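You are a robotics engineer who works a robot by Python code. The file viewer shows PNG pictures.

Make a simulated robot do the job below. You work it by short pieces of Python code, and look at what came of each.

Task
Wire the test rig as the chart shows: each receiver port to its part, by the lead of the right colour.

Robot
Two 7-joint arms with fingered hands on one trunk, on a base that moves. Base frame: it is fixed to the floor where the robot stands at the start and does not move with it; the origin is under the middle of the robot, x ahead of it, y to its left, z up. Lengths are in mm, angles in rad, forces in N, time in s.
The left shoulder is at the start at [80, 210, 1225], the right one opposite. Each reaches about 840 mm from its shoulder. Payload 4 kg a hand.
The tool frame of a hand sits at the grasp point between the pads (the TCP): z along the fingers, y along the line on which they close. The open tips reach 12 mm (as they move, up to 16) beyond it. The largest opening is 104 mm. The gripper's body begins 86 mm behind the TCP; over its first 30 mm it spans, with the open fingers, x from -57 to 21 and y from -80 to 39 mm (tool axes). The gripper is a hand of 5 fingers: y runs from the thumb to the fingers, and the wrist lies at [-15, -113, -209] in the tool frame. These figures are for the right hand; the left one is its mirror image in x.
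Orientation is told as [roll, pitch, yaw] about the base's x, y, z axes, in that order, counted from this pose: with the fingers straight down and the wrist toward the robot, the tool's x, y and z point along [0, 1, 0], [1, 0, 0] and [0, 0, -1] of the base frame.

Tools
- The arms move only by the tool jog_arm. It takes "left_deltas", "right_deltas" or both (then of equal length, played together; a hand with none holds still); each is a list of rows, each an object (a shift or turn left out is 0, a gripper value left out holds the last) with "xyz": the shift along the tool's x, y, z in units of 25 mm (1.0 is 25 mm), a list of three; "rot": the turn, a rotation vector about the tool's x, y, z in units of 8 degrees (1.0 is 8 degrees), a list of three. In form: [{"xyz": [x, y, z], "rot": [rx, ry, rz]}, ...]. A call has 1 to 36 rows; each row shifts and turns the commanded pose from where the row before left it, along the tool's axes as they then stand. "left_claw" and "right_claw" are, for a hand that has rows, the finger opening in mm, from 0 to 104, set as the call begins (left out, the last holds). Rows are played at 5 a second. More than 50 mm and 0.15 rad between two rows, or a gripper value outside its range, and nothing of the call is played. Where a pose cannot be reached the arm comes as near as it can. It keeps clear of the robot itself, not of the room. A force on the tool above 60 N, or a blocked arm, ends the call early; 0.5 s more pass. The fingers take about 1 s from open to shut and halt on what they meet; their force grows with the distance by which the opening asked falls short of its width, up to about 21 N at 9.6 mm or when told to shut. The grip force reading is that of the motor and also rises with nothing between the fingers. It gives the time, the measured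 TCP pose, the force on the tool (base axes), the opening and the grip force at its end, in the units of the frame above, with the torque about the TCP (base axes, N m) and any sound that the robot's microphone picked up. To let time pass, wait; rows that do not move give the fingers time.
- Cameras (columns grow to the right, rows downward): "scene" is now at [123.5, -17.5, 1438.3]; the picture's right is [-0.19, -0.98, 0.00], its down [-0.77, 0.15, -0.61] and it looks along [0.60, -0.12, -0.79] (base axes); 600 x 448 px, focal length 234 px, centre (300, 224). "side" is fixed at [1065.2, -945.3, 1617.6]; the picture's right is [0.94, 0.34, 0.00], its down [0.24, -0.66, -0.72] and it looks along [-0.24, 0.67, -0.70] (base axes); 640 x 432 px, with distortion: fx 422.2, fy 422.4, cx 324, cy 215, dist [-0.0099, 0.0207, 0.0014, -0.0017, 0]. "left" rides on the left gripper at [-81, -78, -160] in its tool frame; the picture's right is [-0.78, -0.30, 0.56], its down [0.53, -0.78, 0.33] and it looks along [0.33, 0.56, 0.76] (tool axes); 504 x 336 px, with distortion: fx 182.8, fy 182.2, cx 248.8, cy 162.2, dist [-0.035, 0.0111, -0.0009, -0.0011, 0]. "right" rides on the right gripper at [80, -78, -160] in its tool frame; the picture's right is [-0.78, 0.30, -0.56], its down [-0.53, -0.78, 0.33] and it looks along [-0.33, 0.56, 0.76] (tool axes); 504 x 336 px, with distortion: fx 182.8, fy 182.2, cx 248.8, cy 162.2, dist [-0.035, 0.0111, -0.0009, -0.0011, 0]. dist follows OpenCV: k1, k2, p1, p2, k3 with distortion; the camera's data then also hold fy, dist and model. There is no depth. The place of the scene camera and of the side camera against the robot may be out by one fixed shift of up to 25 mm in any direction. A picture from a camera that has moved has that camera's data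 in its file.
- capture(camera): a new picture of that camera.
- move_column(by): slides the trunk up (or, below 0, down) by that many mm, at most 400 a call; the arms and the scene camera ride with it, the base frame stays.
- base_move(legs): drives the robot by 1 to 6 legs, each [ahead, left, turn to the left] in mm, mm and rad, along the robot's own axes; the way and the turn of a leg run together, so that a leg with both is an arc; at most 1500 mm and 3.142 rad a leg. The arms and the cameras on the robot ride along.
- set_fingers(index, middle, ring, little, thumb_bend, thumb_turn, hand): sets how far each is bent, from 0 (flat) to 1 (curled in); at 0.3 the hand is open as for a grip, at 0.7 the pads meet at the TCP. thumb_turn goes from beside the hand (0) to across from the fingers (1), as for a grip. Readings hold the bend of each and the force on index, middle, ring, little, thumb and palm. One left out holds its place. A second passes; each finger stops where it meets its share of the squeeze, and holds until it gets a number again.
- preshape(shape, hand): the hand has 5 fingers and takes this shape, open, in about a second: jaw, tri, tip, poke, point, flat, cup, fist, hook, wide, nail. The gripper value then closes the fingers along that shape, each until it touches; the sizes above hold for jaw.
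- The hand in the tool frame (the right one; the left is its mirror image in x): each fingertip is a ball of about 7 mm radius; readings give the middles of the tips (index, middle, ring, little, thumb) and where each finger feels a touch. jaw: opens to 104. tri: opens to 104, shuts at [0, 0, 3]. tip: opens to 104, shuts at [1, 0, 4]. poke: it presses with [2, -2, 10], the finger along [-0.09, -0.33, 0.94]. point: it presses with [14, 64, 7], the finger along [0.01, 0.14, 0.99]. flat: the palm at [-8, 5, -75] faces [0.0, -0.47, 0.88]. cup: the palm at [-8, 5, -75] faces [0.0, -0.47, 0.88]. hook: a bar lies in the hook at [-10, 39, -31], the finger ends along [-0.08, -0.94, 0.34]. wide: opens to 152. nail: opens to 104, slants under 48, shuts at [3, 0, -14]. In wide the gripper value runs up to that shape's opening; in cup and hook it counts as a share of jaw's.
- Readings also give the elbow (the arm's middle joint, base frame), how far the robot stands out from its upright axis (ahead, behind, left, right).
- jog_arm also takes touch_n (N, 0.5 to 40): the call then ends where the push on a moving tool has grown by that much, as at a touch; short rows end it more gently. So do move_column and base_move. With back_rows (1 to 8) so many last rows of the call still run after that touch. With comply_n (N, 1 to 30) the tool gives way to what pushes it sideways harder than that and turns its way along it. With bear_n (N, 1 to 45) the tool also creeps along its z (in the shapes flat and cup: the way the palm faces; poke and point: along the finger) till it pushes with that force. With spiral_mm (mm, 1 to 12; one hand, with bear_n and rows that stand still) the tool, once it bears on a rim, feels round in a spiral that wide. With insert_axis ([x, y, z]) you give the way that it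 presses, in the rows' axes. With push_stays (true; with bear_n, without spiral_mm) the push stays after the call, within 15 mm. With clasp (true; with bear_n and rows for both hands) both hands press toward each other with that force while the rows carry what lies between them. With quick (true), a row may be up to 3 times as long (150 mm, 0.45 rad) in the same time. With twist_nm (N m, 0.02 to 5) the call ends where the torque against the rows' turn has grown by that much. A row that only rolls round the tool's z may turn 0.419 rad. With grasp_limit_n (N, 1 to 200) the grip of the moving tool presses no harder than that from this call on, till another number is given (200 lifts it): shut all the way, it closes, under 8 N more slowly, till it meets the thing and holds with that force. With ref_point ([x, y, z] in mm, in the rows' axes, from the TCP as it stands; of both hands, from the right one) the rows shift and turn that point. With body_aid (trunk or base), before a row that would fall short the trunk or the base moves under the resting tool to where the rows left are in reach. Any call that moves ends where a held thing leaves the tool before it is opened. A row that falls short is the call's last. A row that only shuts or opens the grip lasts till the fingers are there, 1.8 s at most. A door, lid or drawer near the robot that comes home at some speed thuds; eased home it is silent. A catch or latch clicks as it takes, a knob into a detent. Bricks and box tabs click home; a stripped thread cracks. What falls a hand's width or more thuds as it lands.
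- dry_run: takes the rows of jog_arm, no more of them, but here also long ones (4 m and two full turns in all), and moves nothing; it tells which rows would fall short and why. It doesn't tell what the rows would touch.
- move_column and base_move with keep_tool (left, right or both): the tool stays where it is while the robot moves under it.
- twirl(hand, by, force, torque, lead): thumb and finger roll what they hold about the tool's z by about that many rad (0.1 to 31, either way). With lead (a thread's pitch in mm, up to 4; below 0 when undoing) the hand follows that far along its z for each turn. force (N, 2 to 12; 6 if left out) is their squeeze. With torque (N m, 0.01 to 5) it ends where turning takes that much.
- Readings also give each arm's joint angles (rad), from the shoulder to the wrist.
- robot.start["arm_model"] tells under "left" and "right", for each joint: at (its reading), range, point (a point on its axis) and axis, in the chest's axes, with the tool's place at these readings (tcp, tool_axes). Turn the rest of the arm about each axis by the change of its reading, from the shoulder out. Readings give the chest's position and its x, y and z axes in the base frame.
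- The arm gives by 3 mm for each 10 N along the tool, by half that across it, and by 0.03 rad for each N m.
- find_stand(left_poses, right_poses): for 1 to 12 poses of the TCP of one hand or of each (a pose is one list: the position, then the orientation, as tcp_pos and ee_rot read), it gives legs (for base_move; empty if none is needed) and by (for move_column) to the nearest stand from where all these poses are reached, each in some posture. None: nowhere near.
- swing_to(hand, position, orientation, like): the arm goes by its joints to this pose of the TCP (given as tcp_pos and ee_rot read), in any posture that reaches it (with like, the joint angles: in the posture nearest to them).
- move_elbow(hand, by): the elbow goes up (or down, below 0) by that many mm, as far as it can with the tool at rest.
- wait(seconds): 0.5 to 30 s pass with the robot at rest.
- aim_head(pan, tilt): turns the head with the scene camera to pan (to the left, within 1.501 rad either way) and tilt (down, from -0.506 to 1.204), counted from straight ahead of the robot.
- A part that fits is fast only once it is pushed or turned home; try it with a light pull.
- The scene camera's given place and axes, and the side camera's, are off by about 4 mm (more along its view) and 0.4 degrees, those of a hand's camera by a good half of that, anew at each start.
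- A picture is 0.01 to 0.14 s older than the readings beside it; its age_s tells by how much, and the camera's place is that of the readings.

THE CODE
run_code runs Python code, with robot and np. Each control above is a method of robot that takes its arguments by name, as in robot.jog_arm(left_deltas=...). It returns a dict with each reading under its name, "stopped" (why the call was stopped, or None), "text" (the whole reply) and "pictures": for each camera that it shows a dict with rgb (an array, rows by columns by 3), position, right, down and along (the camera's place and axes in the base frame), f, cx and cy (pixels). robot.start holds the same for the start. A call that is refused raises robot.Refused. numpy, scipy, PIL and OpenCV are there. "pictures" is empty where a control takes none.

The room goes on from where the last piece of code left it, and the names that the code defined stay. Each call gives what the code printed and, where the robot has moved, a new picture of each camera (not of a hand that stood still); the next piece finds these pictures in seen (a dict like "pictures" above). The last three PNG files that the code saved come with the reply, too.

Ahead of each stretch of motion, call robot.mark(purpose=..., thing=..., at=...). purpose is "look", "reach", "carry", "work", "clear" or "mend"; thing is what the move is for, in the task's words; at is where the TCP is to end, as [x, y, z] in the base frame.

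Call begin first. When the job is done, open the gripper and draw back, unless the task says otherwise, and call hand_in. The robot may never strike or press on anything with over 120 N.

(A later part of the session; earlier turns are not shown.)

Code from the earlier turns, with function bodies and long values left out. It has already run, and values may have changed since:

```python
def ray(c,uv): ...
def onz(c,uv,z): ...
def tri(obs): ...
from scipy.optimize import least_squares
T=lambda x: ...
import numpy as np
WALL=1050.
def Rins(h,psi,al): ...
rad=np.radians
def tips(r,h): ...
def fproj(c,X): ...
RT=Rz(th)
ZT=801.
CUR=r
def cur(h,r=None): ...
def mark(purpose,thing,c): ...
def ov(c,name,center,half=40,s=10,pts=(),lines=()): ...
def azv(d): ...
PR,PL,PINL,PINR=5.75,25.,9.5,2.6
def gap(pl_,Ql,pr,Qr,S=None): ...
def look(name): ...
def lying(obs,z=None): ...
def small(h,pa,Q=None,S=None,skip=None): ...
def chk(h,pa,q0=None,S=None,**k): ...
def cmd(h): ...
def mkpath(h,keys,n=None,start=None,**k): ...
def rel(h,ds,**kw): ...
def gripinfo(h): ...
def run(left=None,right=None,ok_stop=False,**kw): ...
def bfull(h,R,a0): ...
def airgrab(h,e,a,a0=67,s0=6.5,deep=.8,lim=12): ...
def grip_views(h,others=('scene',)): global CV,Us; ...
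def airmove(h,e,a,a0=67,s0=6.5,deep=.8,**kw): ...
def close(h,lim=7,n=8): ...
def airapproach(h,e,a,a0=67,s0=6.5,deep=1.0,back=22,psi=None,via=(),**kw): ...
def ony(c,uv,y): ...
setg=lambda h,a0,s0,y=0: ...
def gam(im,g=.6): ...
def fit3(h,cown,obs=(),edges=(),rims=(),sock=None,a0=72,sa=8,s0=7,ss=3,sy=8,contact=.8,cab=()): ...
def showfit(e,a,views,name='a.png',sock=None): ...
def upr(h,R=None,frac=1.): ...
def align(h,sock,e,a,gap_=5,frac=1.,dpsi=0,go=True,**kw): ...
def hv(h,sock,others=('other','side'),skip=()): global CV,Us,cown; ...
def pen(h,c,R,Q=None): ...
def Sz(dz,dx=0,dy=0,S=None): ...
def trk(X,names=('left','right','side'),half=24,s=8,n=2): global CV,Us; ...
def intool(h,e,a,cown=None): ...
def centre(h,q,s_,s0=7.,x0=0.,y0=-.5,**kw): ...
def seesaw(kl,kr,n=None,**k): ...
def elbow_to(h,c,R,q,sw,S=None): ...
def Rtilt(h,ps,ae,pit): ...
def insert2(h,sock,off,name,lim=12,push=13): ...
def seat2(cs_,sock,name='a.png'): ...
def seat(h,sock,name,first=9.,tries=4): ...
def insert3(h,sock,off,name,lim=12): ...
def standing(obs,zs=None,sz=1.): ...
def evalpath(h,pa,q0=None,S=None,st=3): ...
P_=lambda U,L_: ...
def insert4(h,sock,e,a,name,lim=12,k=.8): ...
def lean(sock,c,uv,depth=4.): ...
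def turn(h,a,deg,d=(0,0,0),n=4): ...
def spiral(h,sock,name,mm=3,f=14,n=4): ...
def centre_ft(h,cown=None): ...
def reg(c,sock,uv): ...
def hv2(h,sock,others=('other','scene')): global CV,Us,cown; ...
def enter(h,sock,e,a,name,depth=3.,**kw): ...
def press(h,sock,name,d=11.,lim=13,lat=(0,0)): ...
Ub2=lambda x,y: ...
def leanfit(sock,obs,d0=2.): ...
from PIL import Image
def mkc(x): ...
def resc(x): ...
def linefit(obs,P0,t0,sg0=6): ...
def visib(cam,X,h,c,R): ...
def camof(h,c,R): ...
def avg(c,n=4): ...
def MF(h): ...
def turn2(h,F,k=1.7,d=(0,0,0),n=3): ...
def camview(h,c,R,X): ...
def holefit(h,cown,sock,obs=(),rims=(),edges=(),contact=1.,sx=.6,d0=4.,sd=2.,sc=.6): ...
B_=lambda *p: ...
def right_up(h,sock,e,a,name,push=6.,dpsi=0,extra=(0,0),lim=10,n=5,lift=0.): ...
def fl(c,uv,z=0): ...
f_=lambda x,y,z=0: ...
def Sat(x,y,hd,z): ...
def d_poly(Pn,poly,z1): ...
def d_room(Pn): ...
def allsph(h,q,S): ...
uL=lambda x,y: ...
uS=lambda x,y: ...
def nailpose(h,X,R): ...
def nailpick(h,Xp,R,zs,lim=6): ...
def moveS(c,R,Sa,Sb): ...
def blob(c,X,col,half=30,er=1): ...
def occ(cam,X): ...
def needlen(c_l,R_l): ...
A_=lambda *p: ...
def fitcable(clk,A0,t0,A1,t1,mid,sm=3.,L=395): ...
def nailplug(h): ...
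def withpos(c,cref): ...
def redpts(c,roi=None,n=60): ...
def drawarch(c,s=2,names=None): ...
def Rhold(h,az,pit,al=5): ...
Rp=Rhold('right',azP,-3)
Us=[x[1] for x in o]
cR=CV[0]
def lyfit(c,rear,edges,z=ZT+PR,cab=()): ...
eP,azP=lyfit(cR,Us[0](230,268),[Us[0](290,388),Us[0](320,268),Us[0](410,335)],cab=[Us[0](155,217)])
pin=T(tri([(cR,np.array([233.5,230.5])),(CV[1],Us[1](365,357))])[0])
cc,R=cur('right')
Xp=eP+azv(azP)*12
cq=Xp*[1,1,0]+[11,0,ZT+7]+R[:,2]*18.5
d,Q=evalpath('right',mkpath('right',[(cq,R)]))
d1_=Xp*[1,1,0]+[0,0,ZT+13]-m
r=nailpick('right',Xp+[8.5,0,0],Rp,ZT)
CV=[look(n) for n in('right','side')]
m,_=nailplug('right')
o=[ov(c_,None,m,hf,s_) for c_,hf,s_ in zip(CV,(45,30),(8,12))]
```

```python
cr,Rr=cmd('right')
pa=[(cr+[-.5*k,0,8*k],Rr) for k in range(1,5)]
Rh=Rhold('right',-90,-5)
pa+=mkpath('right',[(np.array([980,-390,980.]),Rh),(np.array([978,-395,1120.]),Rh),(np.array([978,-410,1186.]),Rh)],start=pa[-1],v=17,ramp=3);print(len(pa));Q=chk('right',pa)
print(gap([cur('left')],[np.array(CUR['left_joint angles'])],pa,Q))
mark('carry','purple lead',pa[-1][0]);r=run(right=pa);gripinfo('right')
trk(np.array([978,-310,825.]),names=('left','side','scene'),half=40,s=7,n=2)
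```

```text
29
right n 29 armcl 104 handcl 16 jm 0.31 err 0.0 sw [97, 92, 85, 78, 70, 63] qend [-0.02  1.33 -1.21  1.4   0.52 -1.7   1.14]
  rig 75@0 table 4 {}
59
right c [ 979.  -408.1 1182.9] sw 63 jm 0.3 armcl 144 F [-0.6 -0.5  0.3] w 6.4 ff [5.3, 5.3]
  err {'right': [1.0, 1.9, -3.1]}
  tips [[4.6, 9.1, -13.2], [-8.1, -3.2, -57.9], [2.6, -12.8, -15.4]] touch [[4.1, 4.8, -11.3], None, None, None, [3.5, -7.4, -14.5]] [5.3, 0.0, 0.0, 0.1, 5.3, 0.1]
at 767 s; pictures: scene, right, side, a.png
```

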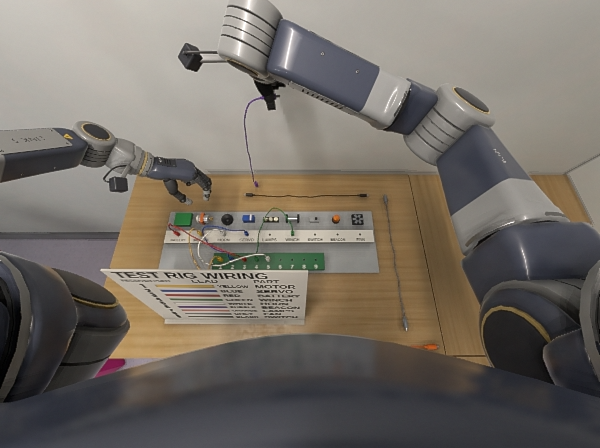

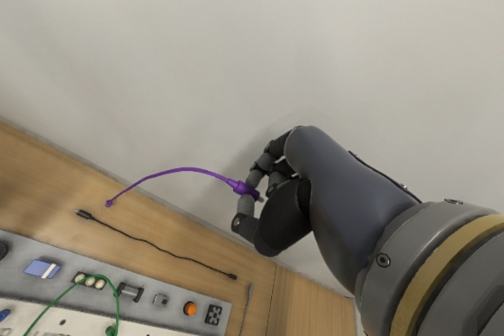

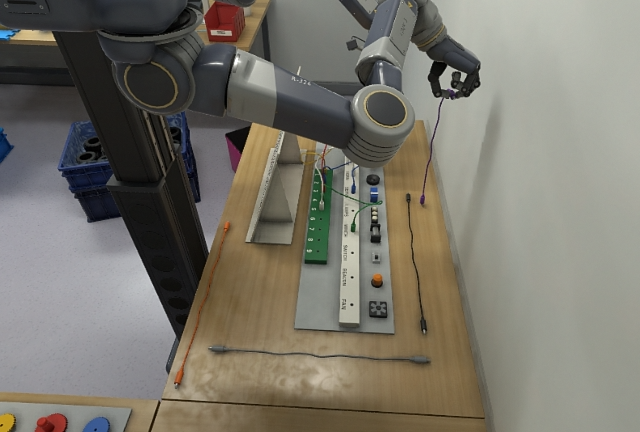

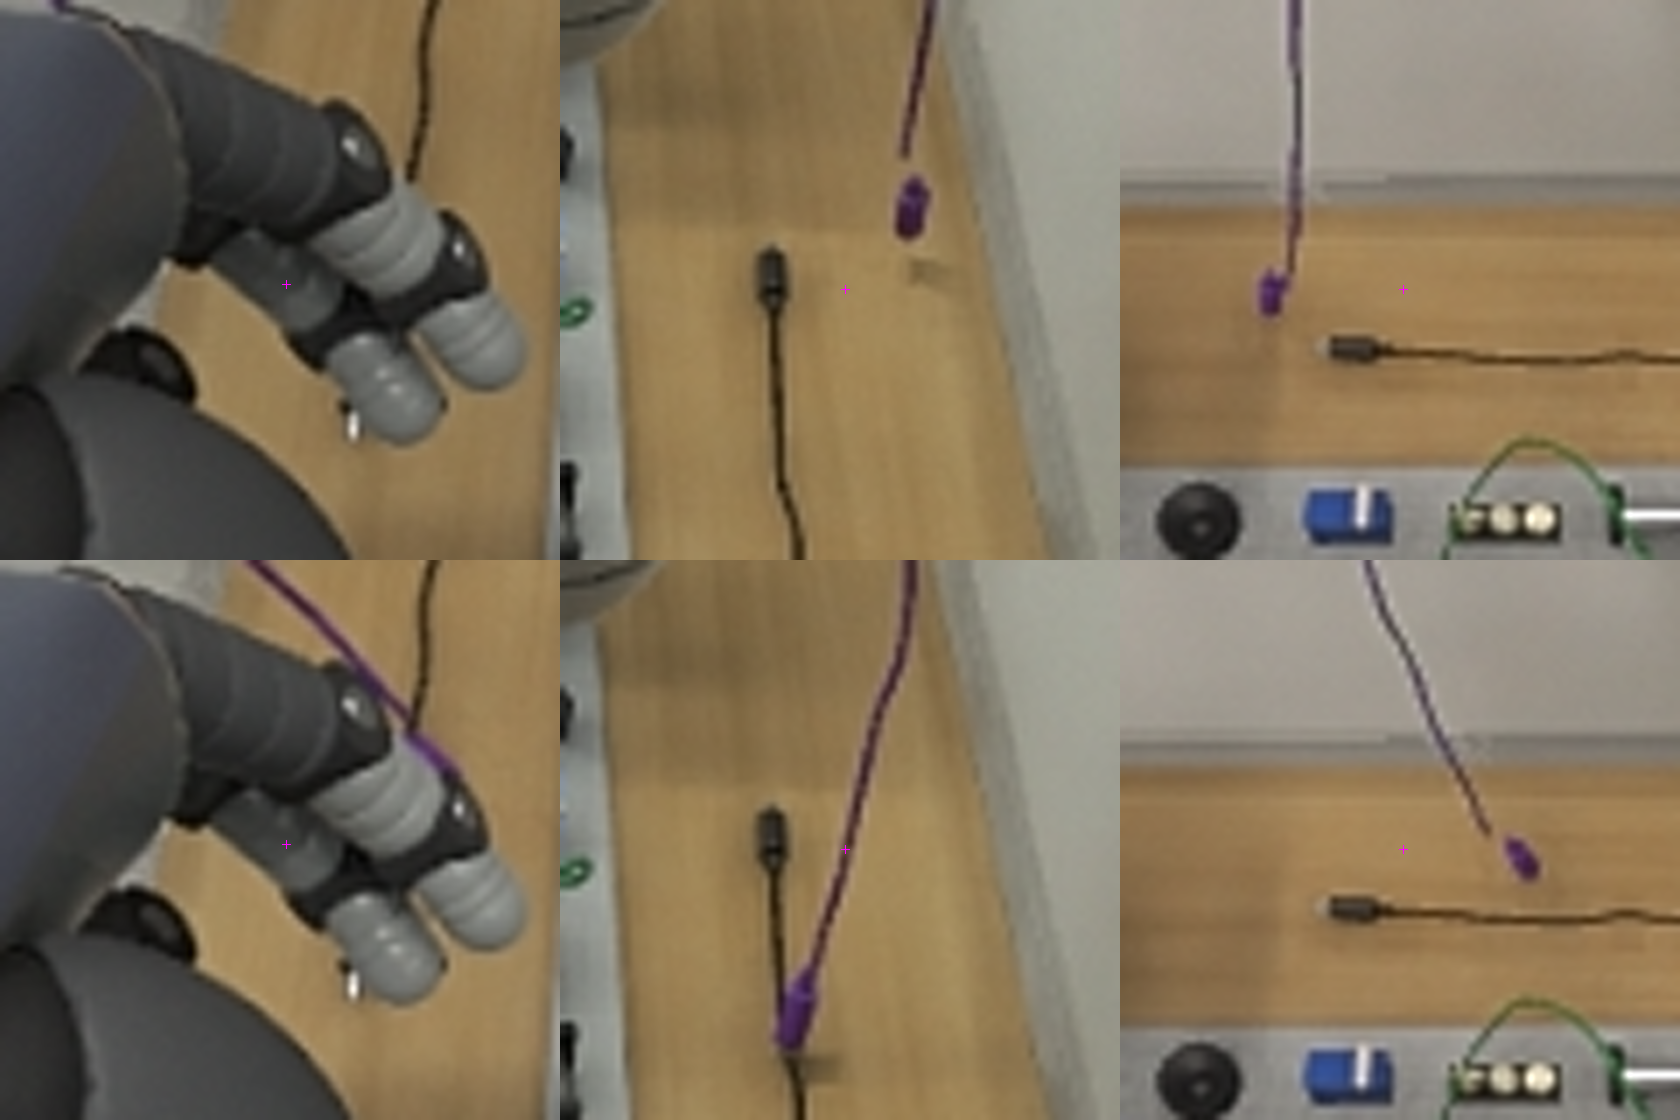

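```python
cr,Rr=cmd('right')
pa=mkpath('right',[(np.array([955,-490,1192.]),Rh),(np.array([916,-600,1186.]),Rh)],v=20,ramp=5);pa+=mkpath('right',[(np.array([914,-606,1170.]),Rh)],start=pa[-1],v=4,ramp=1);print(len(pa));Q=chk('right',pa)
mark('carry','purple lead',pa[-1][0]);r=run(right=pa+pa[-1:]*3)
trk(np.array([914,-520,820.]),names=('right','side','scene'),half=30,s=9,n=2)
```

```text
22
right n 22 armcl 144 handcl 29 jm 0.22 err 0.0 sw [63, 62, 60, 59, 59, 60] qend [ 0.68  1.14 -1.27  2.03  0.55 -1.73  0.97]
  rig 344@21 table 377 {}
right c [ 914.6 -605.5 1170.7] sw 59 jm 0.27 armcl 214 F [ 0.7 -0.4  0.2] w 6.7 ff [5.2, 5.2]
  err {'right': [0.6, 0.5, 0.7]}
at 772 s; pictures: scene, right, side, a.png
```

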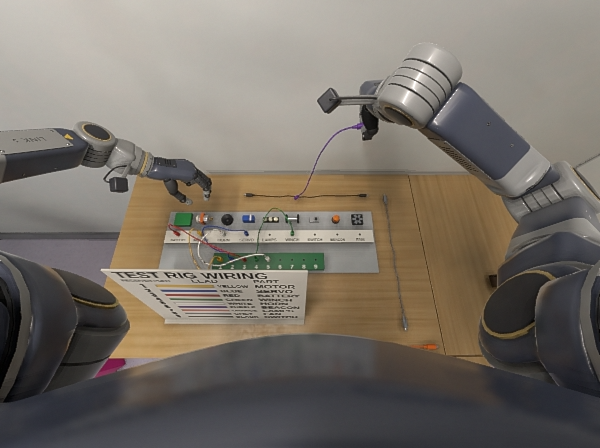

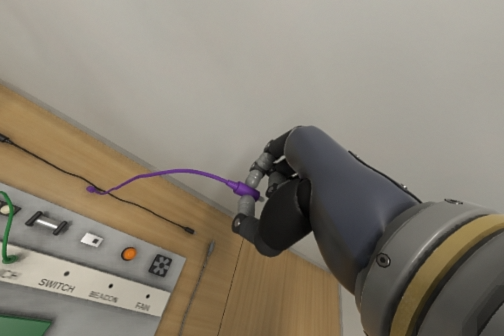

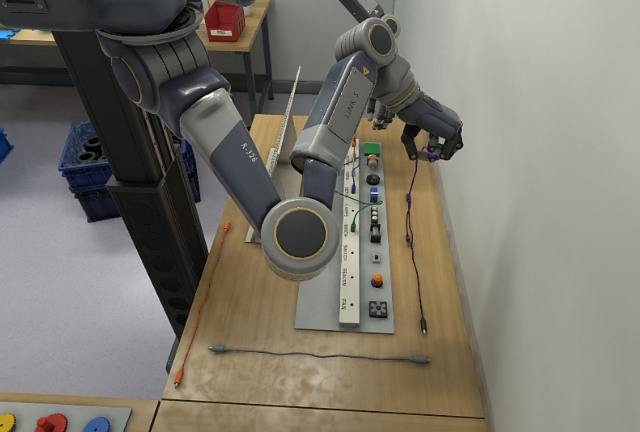

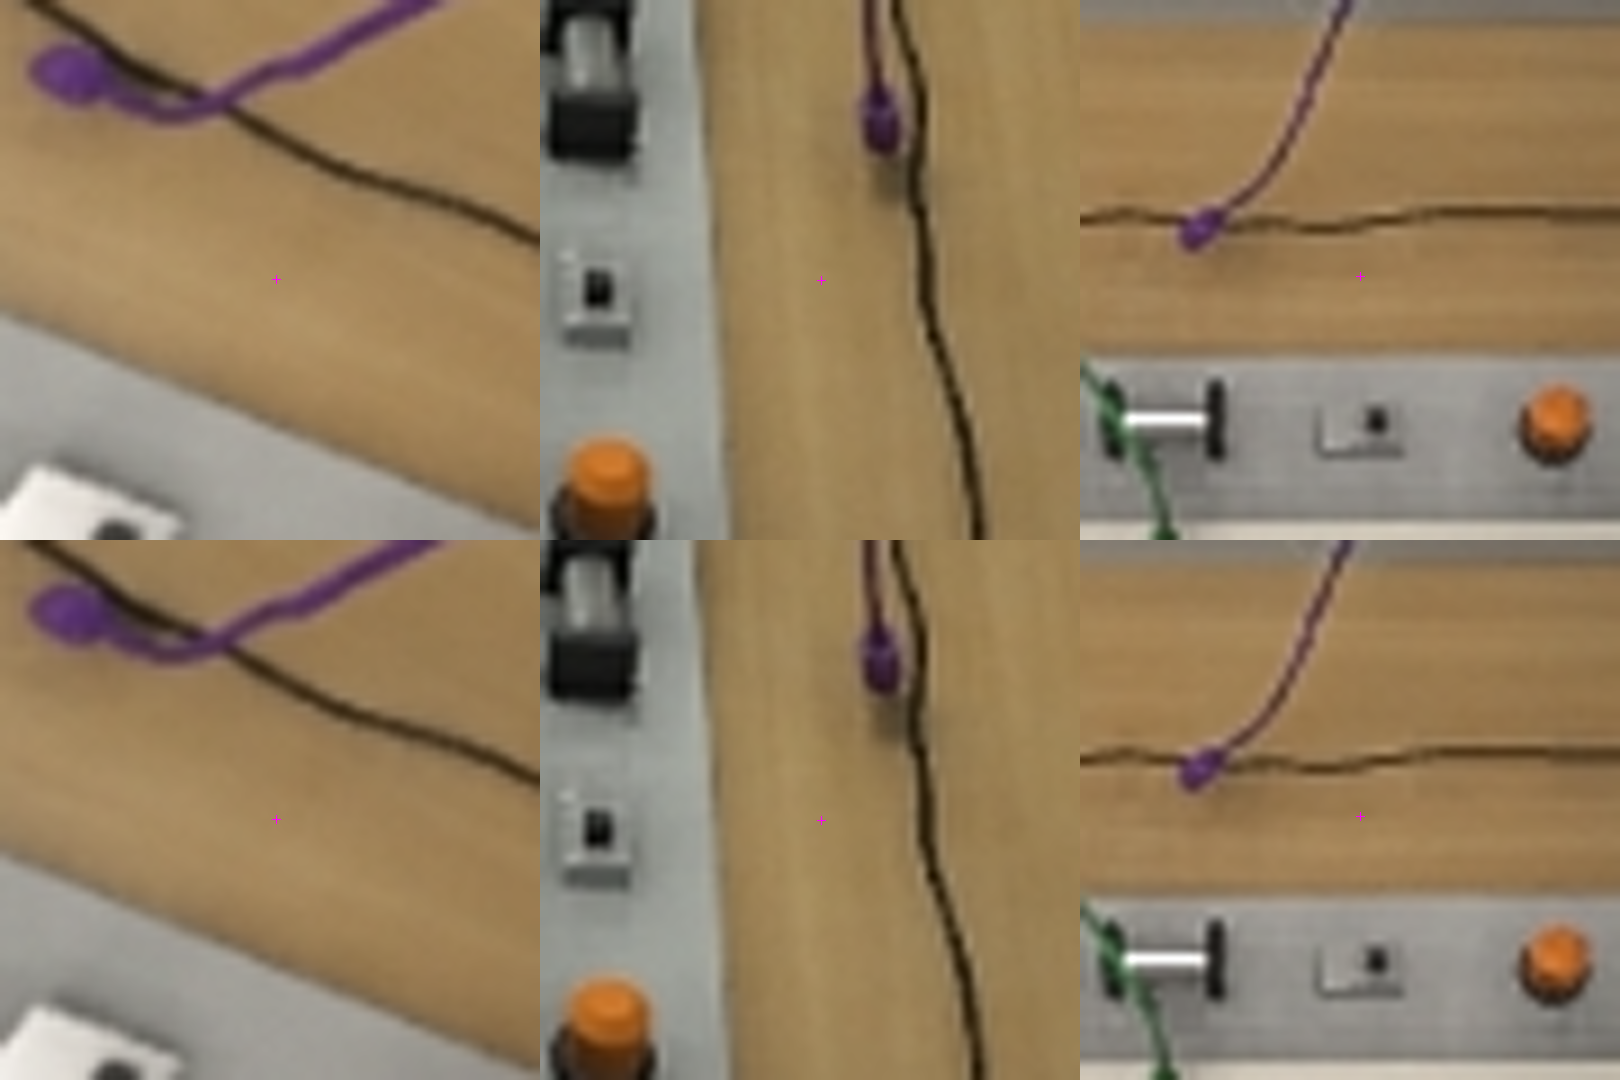

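```python
e,a=standing([(CV[0],Us[0](88,80),Us[0](55,70),.6),(CV[1],Us[1](339,110),Us[1](343,140),.6),(CV[2],Us[2](129,222),Us[2](113,238),.6)],zs=ZT)
tipP=e+a*(PL+PINL);print(tipP.round(1),nailplug('right')[0].round(1),np.linalg.norm(nailplug('right')[0]-tipP))
```

```text
rear [ 933.  -462.3  831.1] a [ 0.19  0.38 -0.91] res [ 0.2  0.5  0.5 -0.1 -0.1 -1.3 -0.4 -1.3  1.2 -0.3 -0.1 -0.3  0.4  0.8 -1.1]
[ 939.6 -449.3  799.9] [ 911.3 -601.3 1186.6] 416.4519234635717
at 772 s; pictures: none, as the robot has not moved
```

```python
cr,Rr=cmd('right');cl,Rl=cmd('left');cg=np.array([939.6,-449.3,828.5])
for ps in(35,50,62):
    Rg=Rins('left',rad(ps),rad(75));b=bfull('left',Rg,75)
    pl=mkpath('left',[(cg-b*50+[0,40,90],Rg),(cg-b*42+[0,0,10],Rg),(cg,Rg)],v=24);d,Ql=evalpath('left',pl);pr=mkpath('right',[(np.array([942,-537,1172.]),Rr)],n=len(pl),ramp=5);dr,Qr=evalpath('right',pr);print(ps,len(pl),d,Ql[-1].round(2),gap(pl,Ql,pr,Qr));small('left',pl,Ql)
```

```text
35 18 {'j2': 1.61, 'jm': 0.17, 'q6': 0.06, 'arm': 86, 'body': 144, 'hcl': 13, 'err': 0.0, 'dq': 0.09} [ 0.28  1.14 -2.35  0.96 -0.21  0.06  2.16] 176
  rig 50@17 table 34 {}
50 19 {'j2': 1.61, 'jm': 0.24, 'q6': 0.37, 'arm': 44, 'body': 139, 'hcl': -5, 'err': 0.0, 'dq': 0.09} [ 0.25  1.11 -2.26  0.79 -0.28  0.37  1.97] 186
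  rig 56@18 table 34 {}
62 19 {'j2': 1.61, 'jm': 0.24, 'q6': 0.61, 'arm': 10, 'body': 126, 'hcl': -15, 'err': 0.0, 'dq': 0.13} [ 0.18  1.08 -2.21  0.61 -0.29  0.61  1.82] 172
  rig 61@18 table 34 {}
at 772 s; pictures: none, as the robot has not moved
```

```python
Rg=Rins('left',rad(44),rad(75));b=bfull('left',Rg,75);so_=cg-b*26+[0,4,4]
pl=mkpath('left',[(so_+[-8,70,85],Rg),(so_+[0,20,14],Rg),(so_,Rg)],v=24);Ql=chk('left',pl)
pr=mkpath('right',[(np.array([942,-537,1172.]),Rr)],n=12,ramp=4);pr+=pr[-1:]*(len(pl)-12)
mark('reach','purple lead, free plug',cg);r=run(left=pl,right=pr,left_claw=30)
trk(cg,names=('left','right','side'),half=28,s=10,n=2)
```

```text
left n 16 armcl 75 handcl 17 jm 0.21 err 0.0 sw [114, 117, 120, 122, 121, 121] qend [ 0.3   1.12 -2.27  0.8  -0.26  0.33  2.02]
  rig 71@15 table 38 {}
left c [ 956.6 -427.2  830.8] sw 120 jm 0.31 armcl 78 F [ 0.4 -0.7 -0.4] w 29.3 ff [0.0, 0.0]
right c [ 940.7 -537.1 1172.1] sw 60 jm 0.25 armcl 185 F [-0.4  0.7  0.3] w 6.9 ff [5.8, 5.9]
  err {'left': [-1.0, -0.6, -1.7], 'right': [-1.3, -0.1, 0.1]}
at 778 s; pictures: scene, right, left, side, a.png
```

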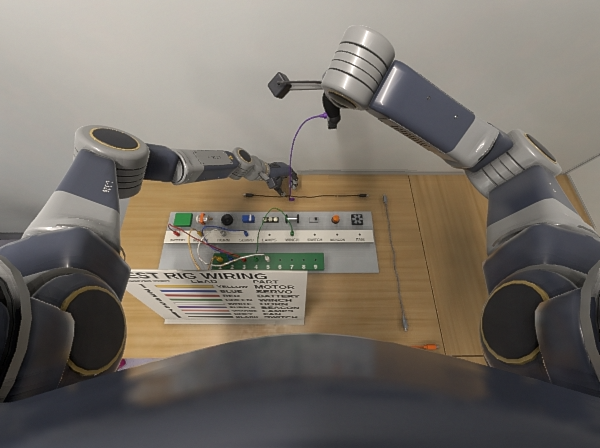

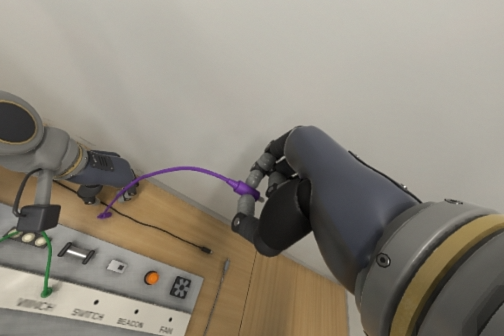

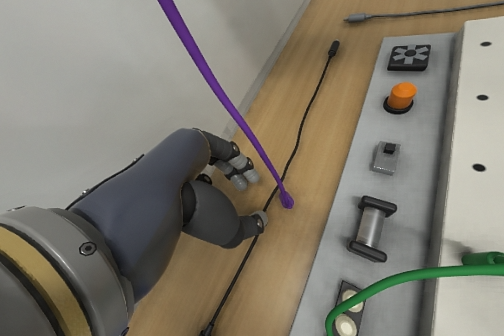

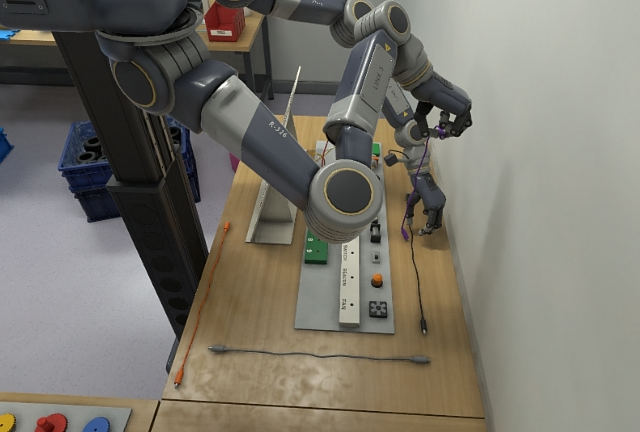

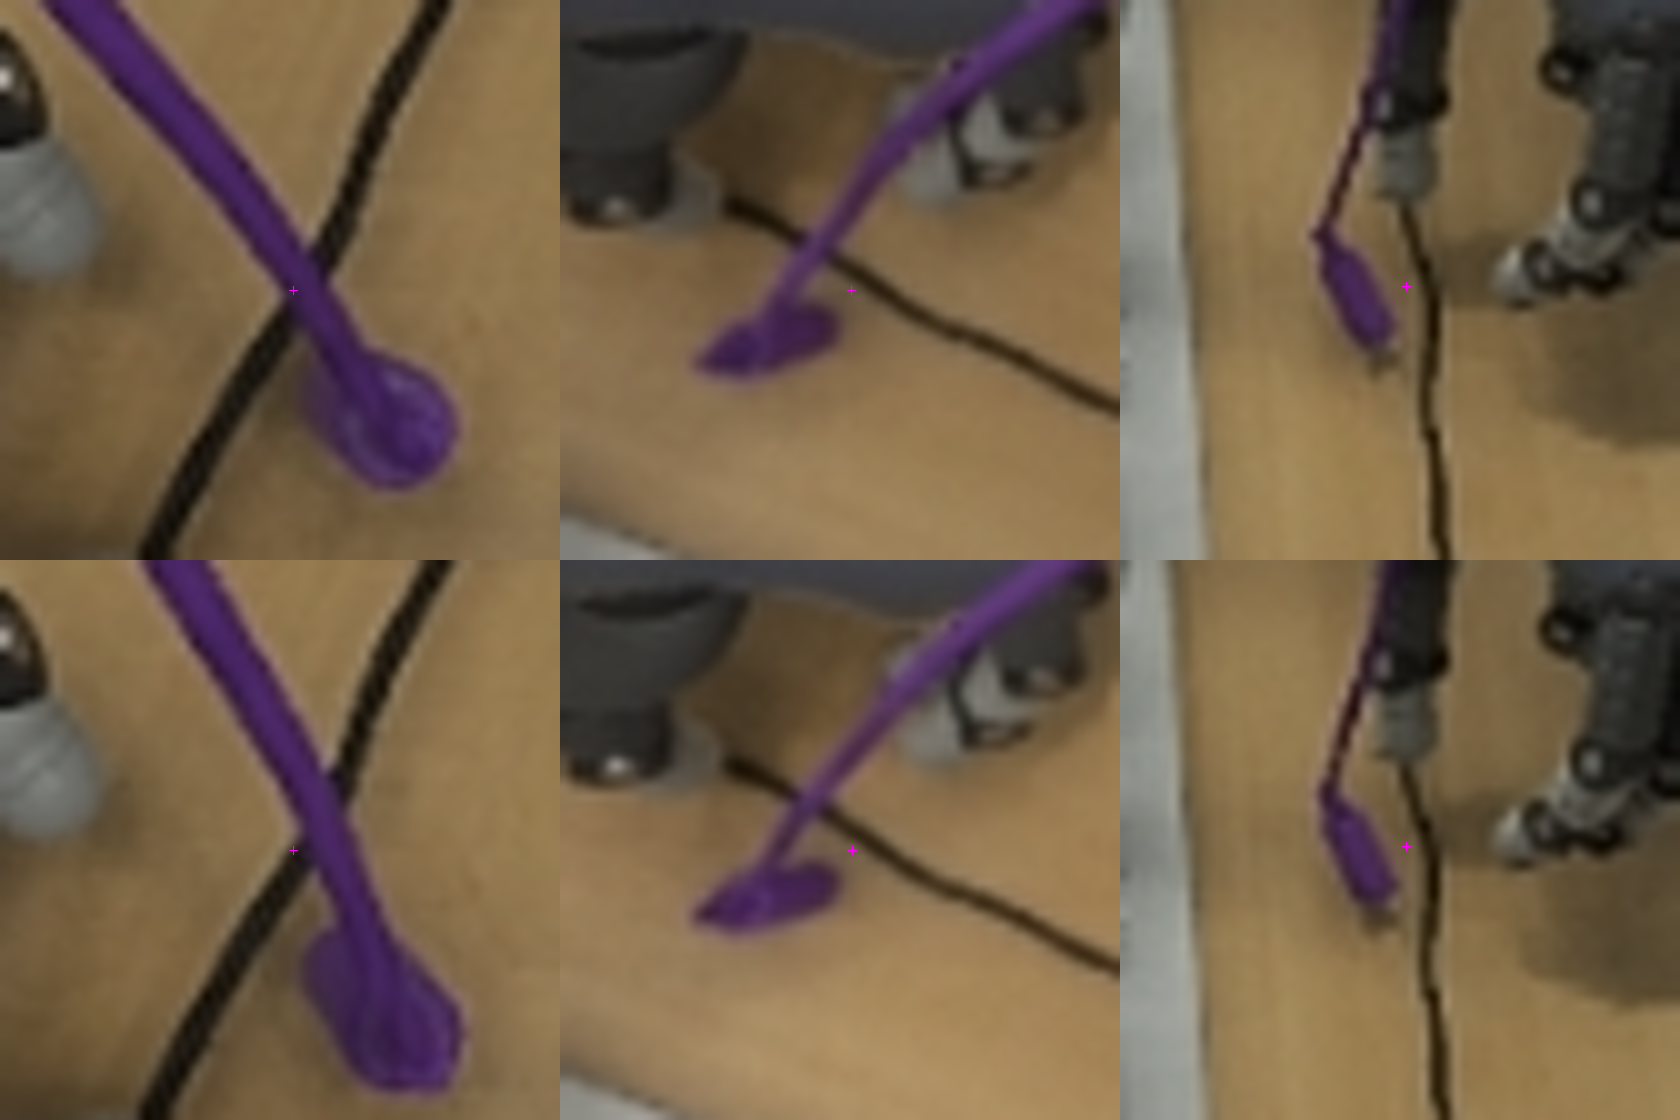

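```python
mark('carry','purple lead',cmd('right')[0]+[0,0,10])
r=rel('right',[[0,0,2.5]]*4+[[0,0,0]]*3)
trk(cg,names=('left','right','side'),half=28,s=10,n=2)
```

```text
right c [ 940.4 -537.9 1181.9] sw 60 jm 0.23 armcl 185 F [-0.2  0.5  0.5] w 6.9 ff [5.6, 5.6]
at 782 s; pictures: scene, right, side, a.png
```

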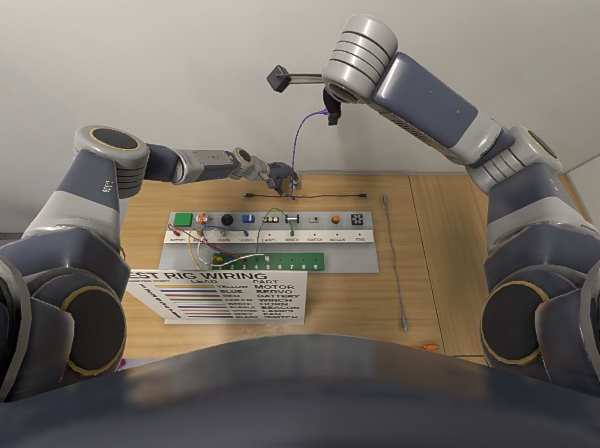

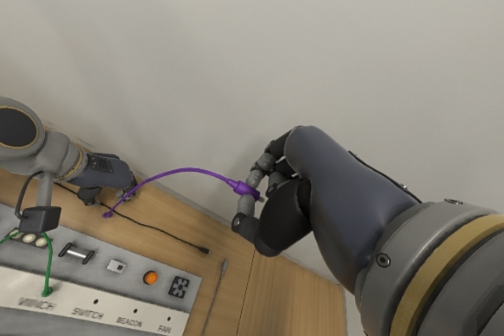

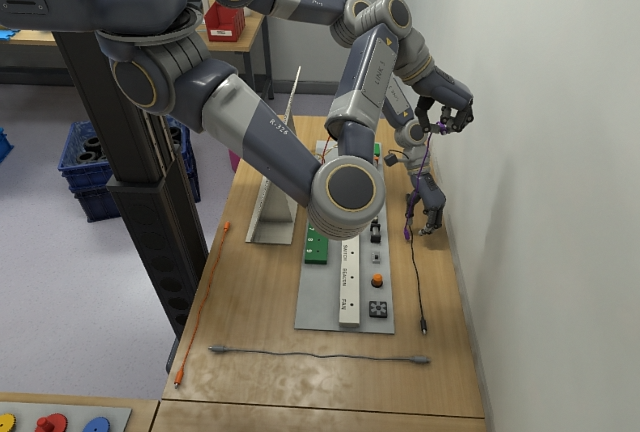

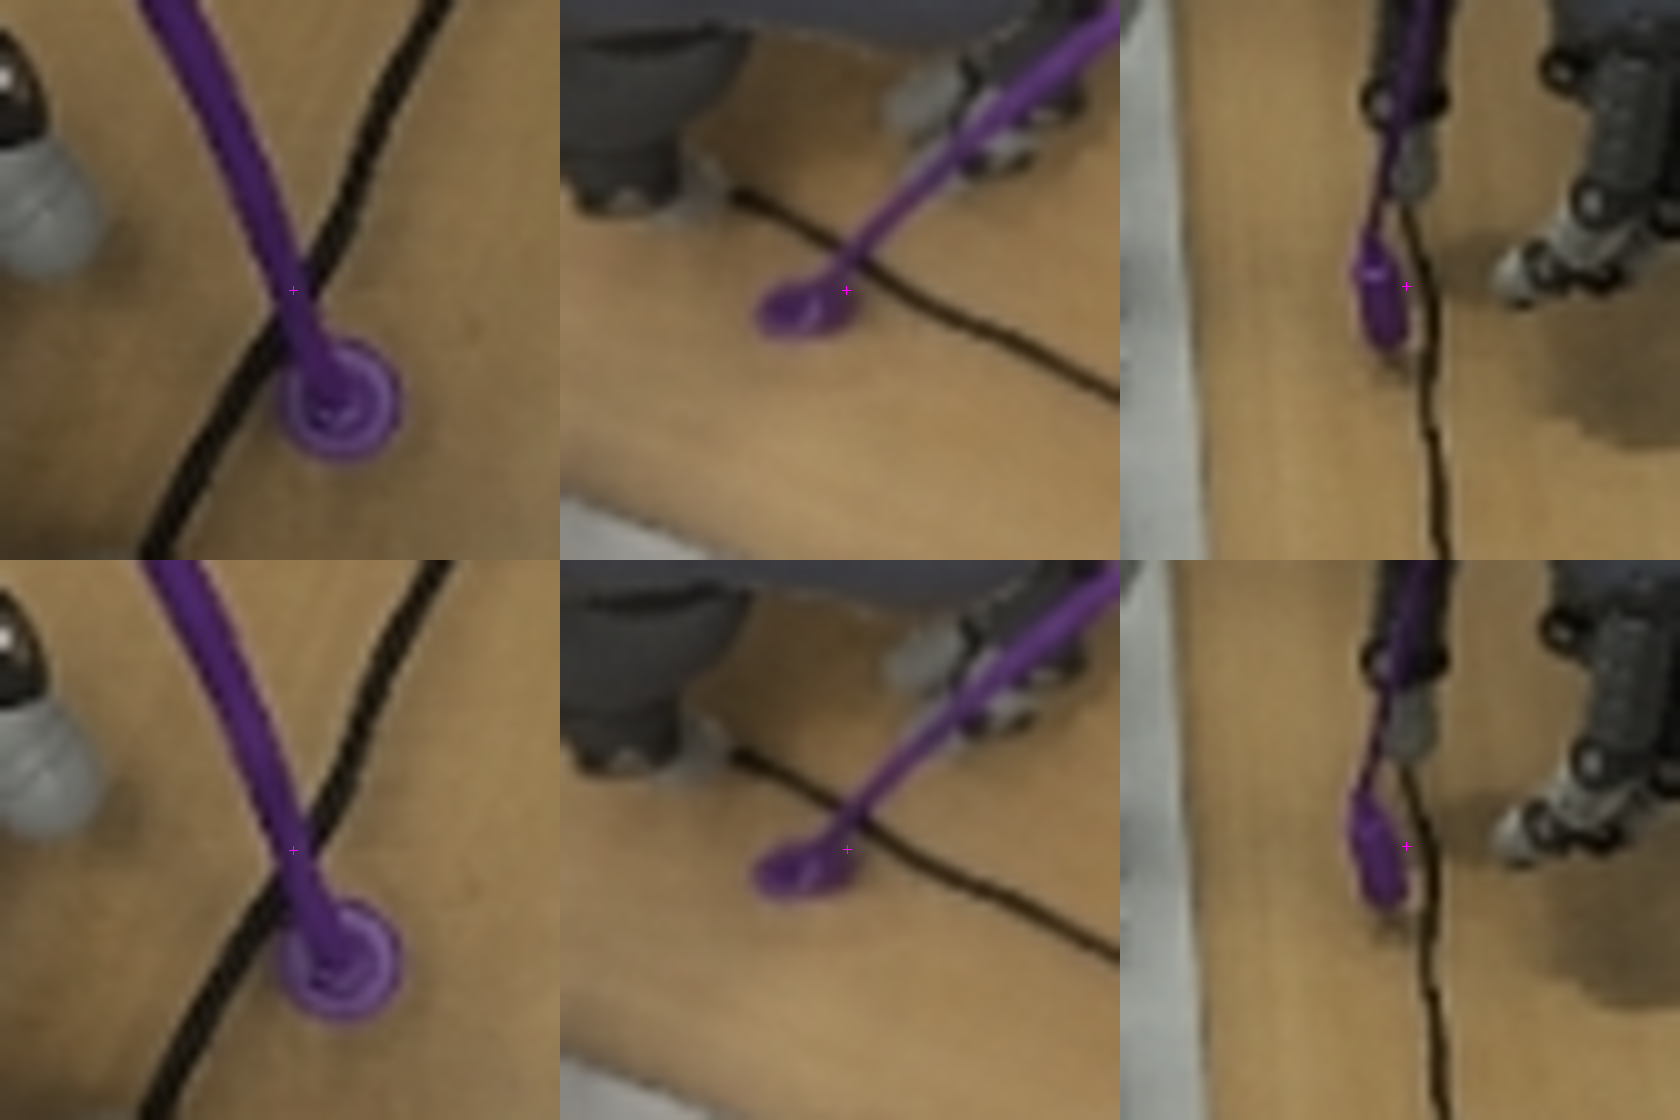

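```python
r=rel('right',[[0,0,1.5]]*3+[[0,0,0]]*3)
trk(cg,names=('left','right','side'),half=28,s=10,n=2)
```

```text
right c [ 940.3 -537.4 1186.2] sw 60 jm 0.22 armcl 185 F [0.3 0.6 0.8] w 6.9 ff [5.1, 5.1]
at 783 s; pictures: scene, right, side, a.png
```

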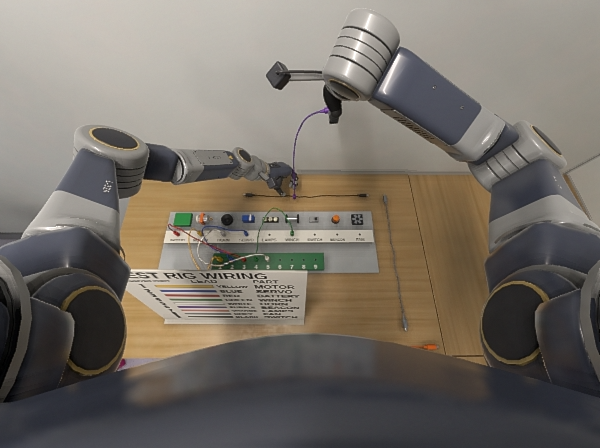

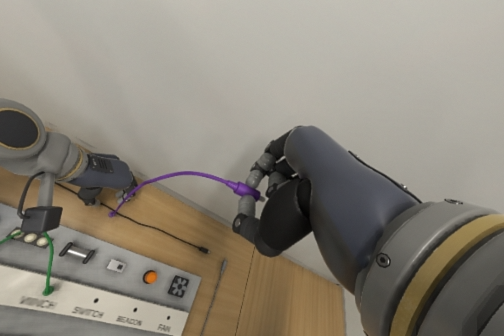

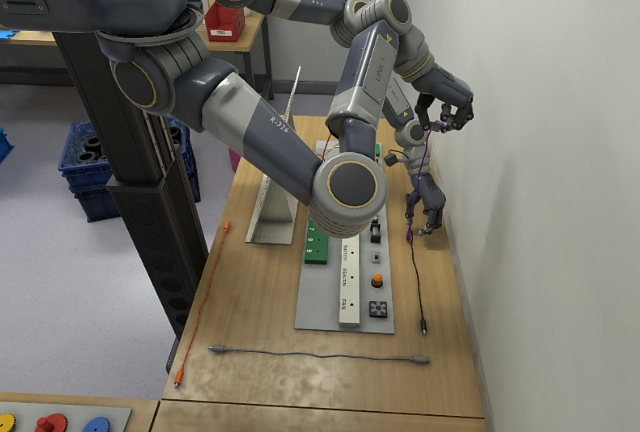

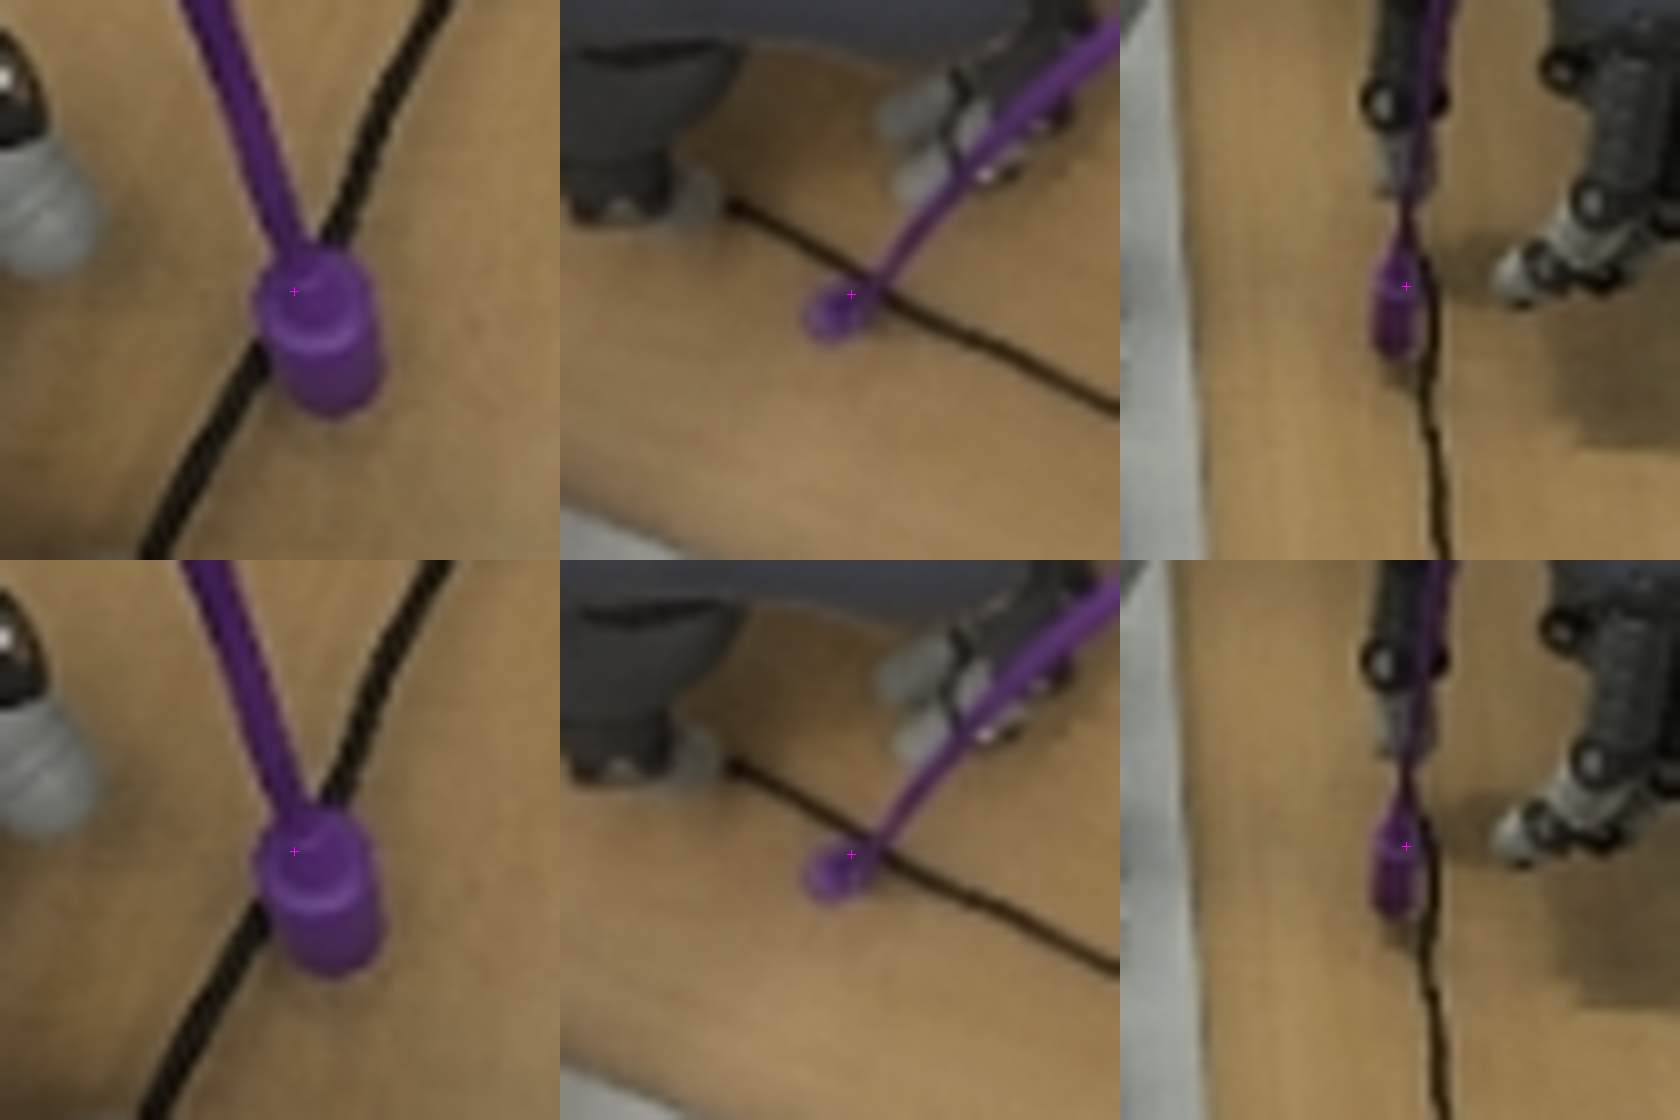

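```python
e,a=standing([(CV[0],Us[0](314,298),Us[0](332,366),.3),(CV[1],Us[1](275,316),None,1.),(CV[2],Us[2](278,280),Us[2](272,345),.8)],zs=ZT)
mark('reach','purple lead, free plug',e+a*6)
r=airapproach('left',e,a,a0=76,s0=6,deep=0,back=14,psi=44)
trk(e+a*10,names=('left','side'),half=24,s=12,n=1)
```

```text
rear [ 935.5 -447.8  833.8] a [ 0.13 -0.01 -0.99] res [ 0.2 -0.2 -0.  -0.2 -0.  -1.2 -0.7 -1.6 -0.1 -1.5  0.3 -0.  -1.4]
left n 6 armcl 84 handcl 22 jm 0.32 err 0.0 sw [114, 115] qend [ 0.38  1.06 -2.23  0.99 -0.37  0.07  1.93]
  rig 46@5 table 36 {}
  gap 201
left c [ 936.1 -448.8  826.5] sw 116 jm 0.32 armcl 120 F [ 0.  -0.2  0.4] w 29.3 ff [0.1, 0.1]
  err {'left': [0.2, -1.2, -1.3]}
at 785 s; pictures: scene, left, side, a.png
```

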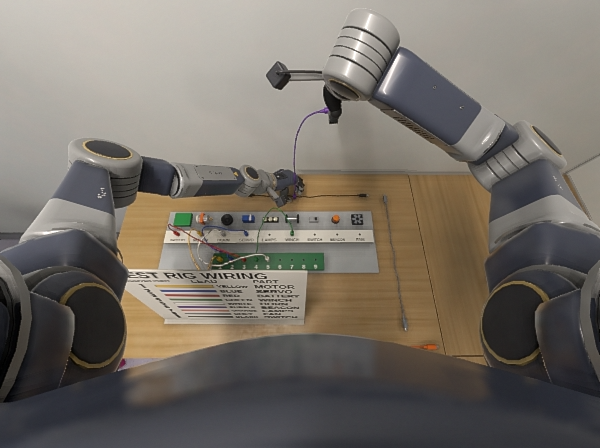

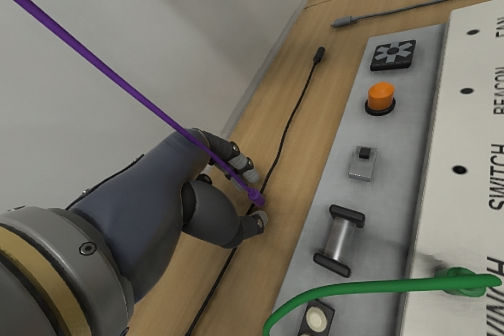

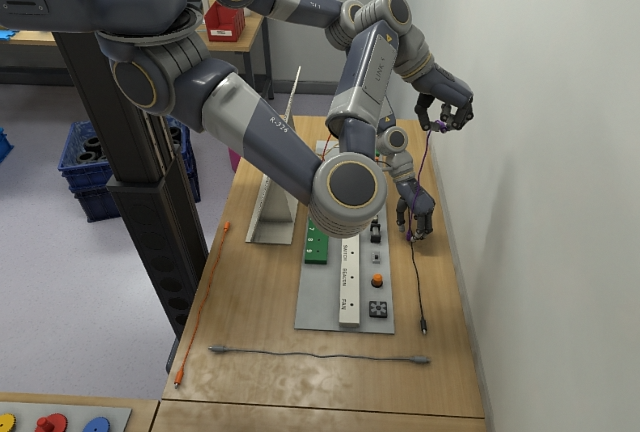

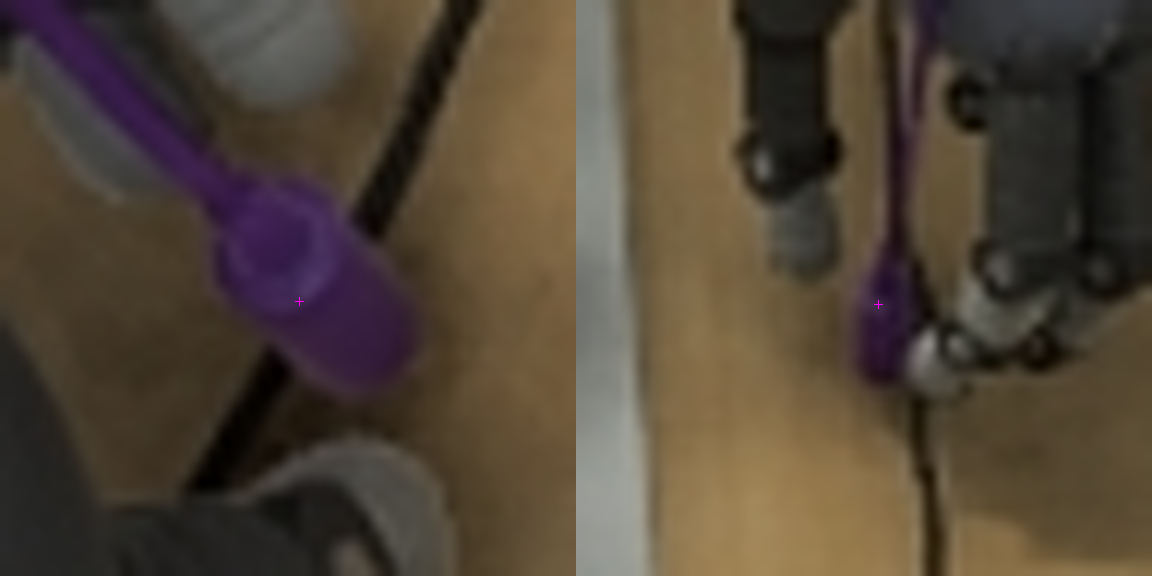

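```python
e,a=standing([(CV[0],Us[0](278,245),Us[0](358,330),.3),(CV[1],Us[1](311,290),Us[1](304,368),1.2)],zs=ZT)
q,s_=intool('left',e,a,CV[0])
assert np.hypot(*q[:2])<6
centre('left',q,s_,s0=6,y0=.5,hs=());r=close('left',7)
trk(e+a*10,names=('left','side'),half=24,s=12,n=1)
```

```text
rear [ 934.4 -450.1  834.4] a [ 0.16  0.02 -0.99] res [-0.  -0.1 -0.  -0.1 -0.8 -0.8 -0.2 -0.9  0.3  0.  -0.6]
  axis at fingertip level: xy [-1.7  0.5] s 7.7 alpha 74 ay 0
left c [ 934.6 -448.6  829.8] sw 116 jm 0.32 armcl 122 F [-0.4  0.2 -0.4] w 4.8 ff [4.3, 3.4]
  tips [[-10.1, 11.5, 4.9], [9.0, 4.7, 2.9], [2.1, -10.3, 1.7]] touch [[-7.3, 7.5, 3.4], [4.0, 3.3, 7.0], None, None, [-0.9, -4.0, 2.8]] [4.3, 1.7, 0.0, 0.1, 3.4, 0.0]
at 792 s; pictures: scene, left, side, a.png
```

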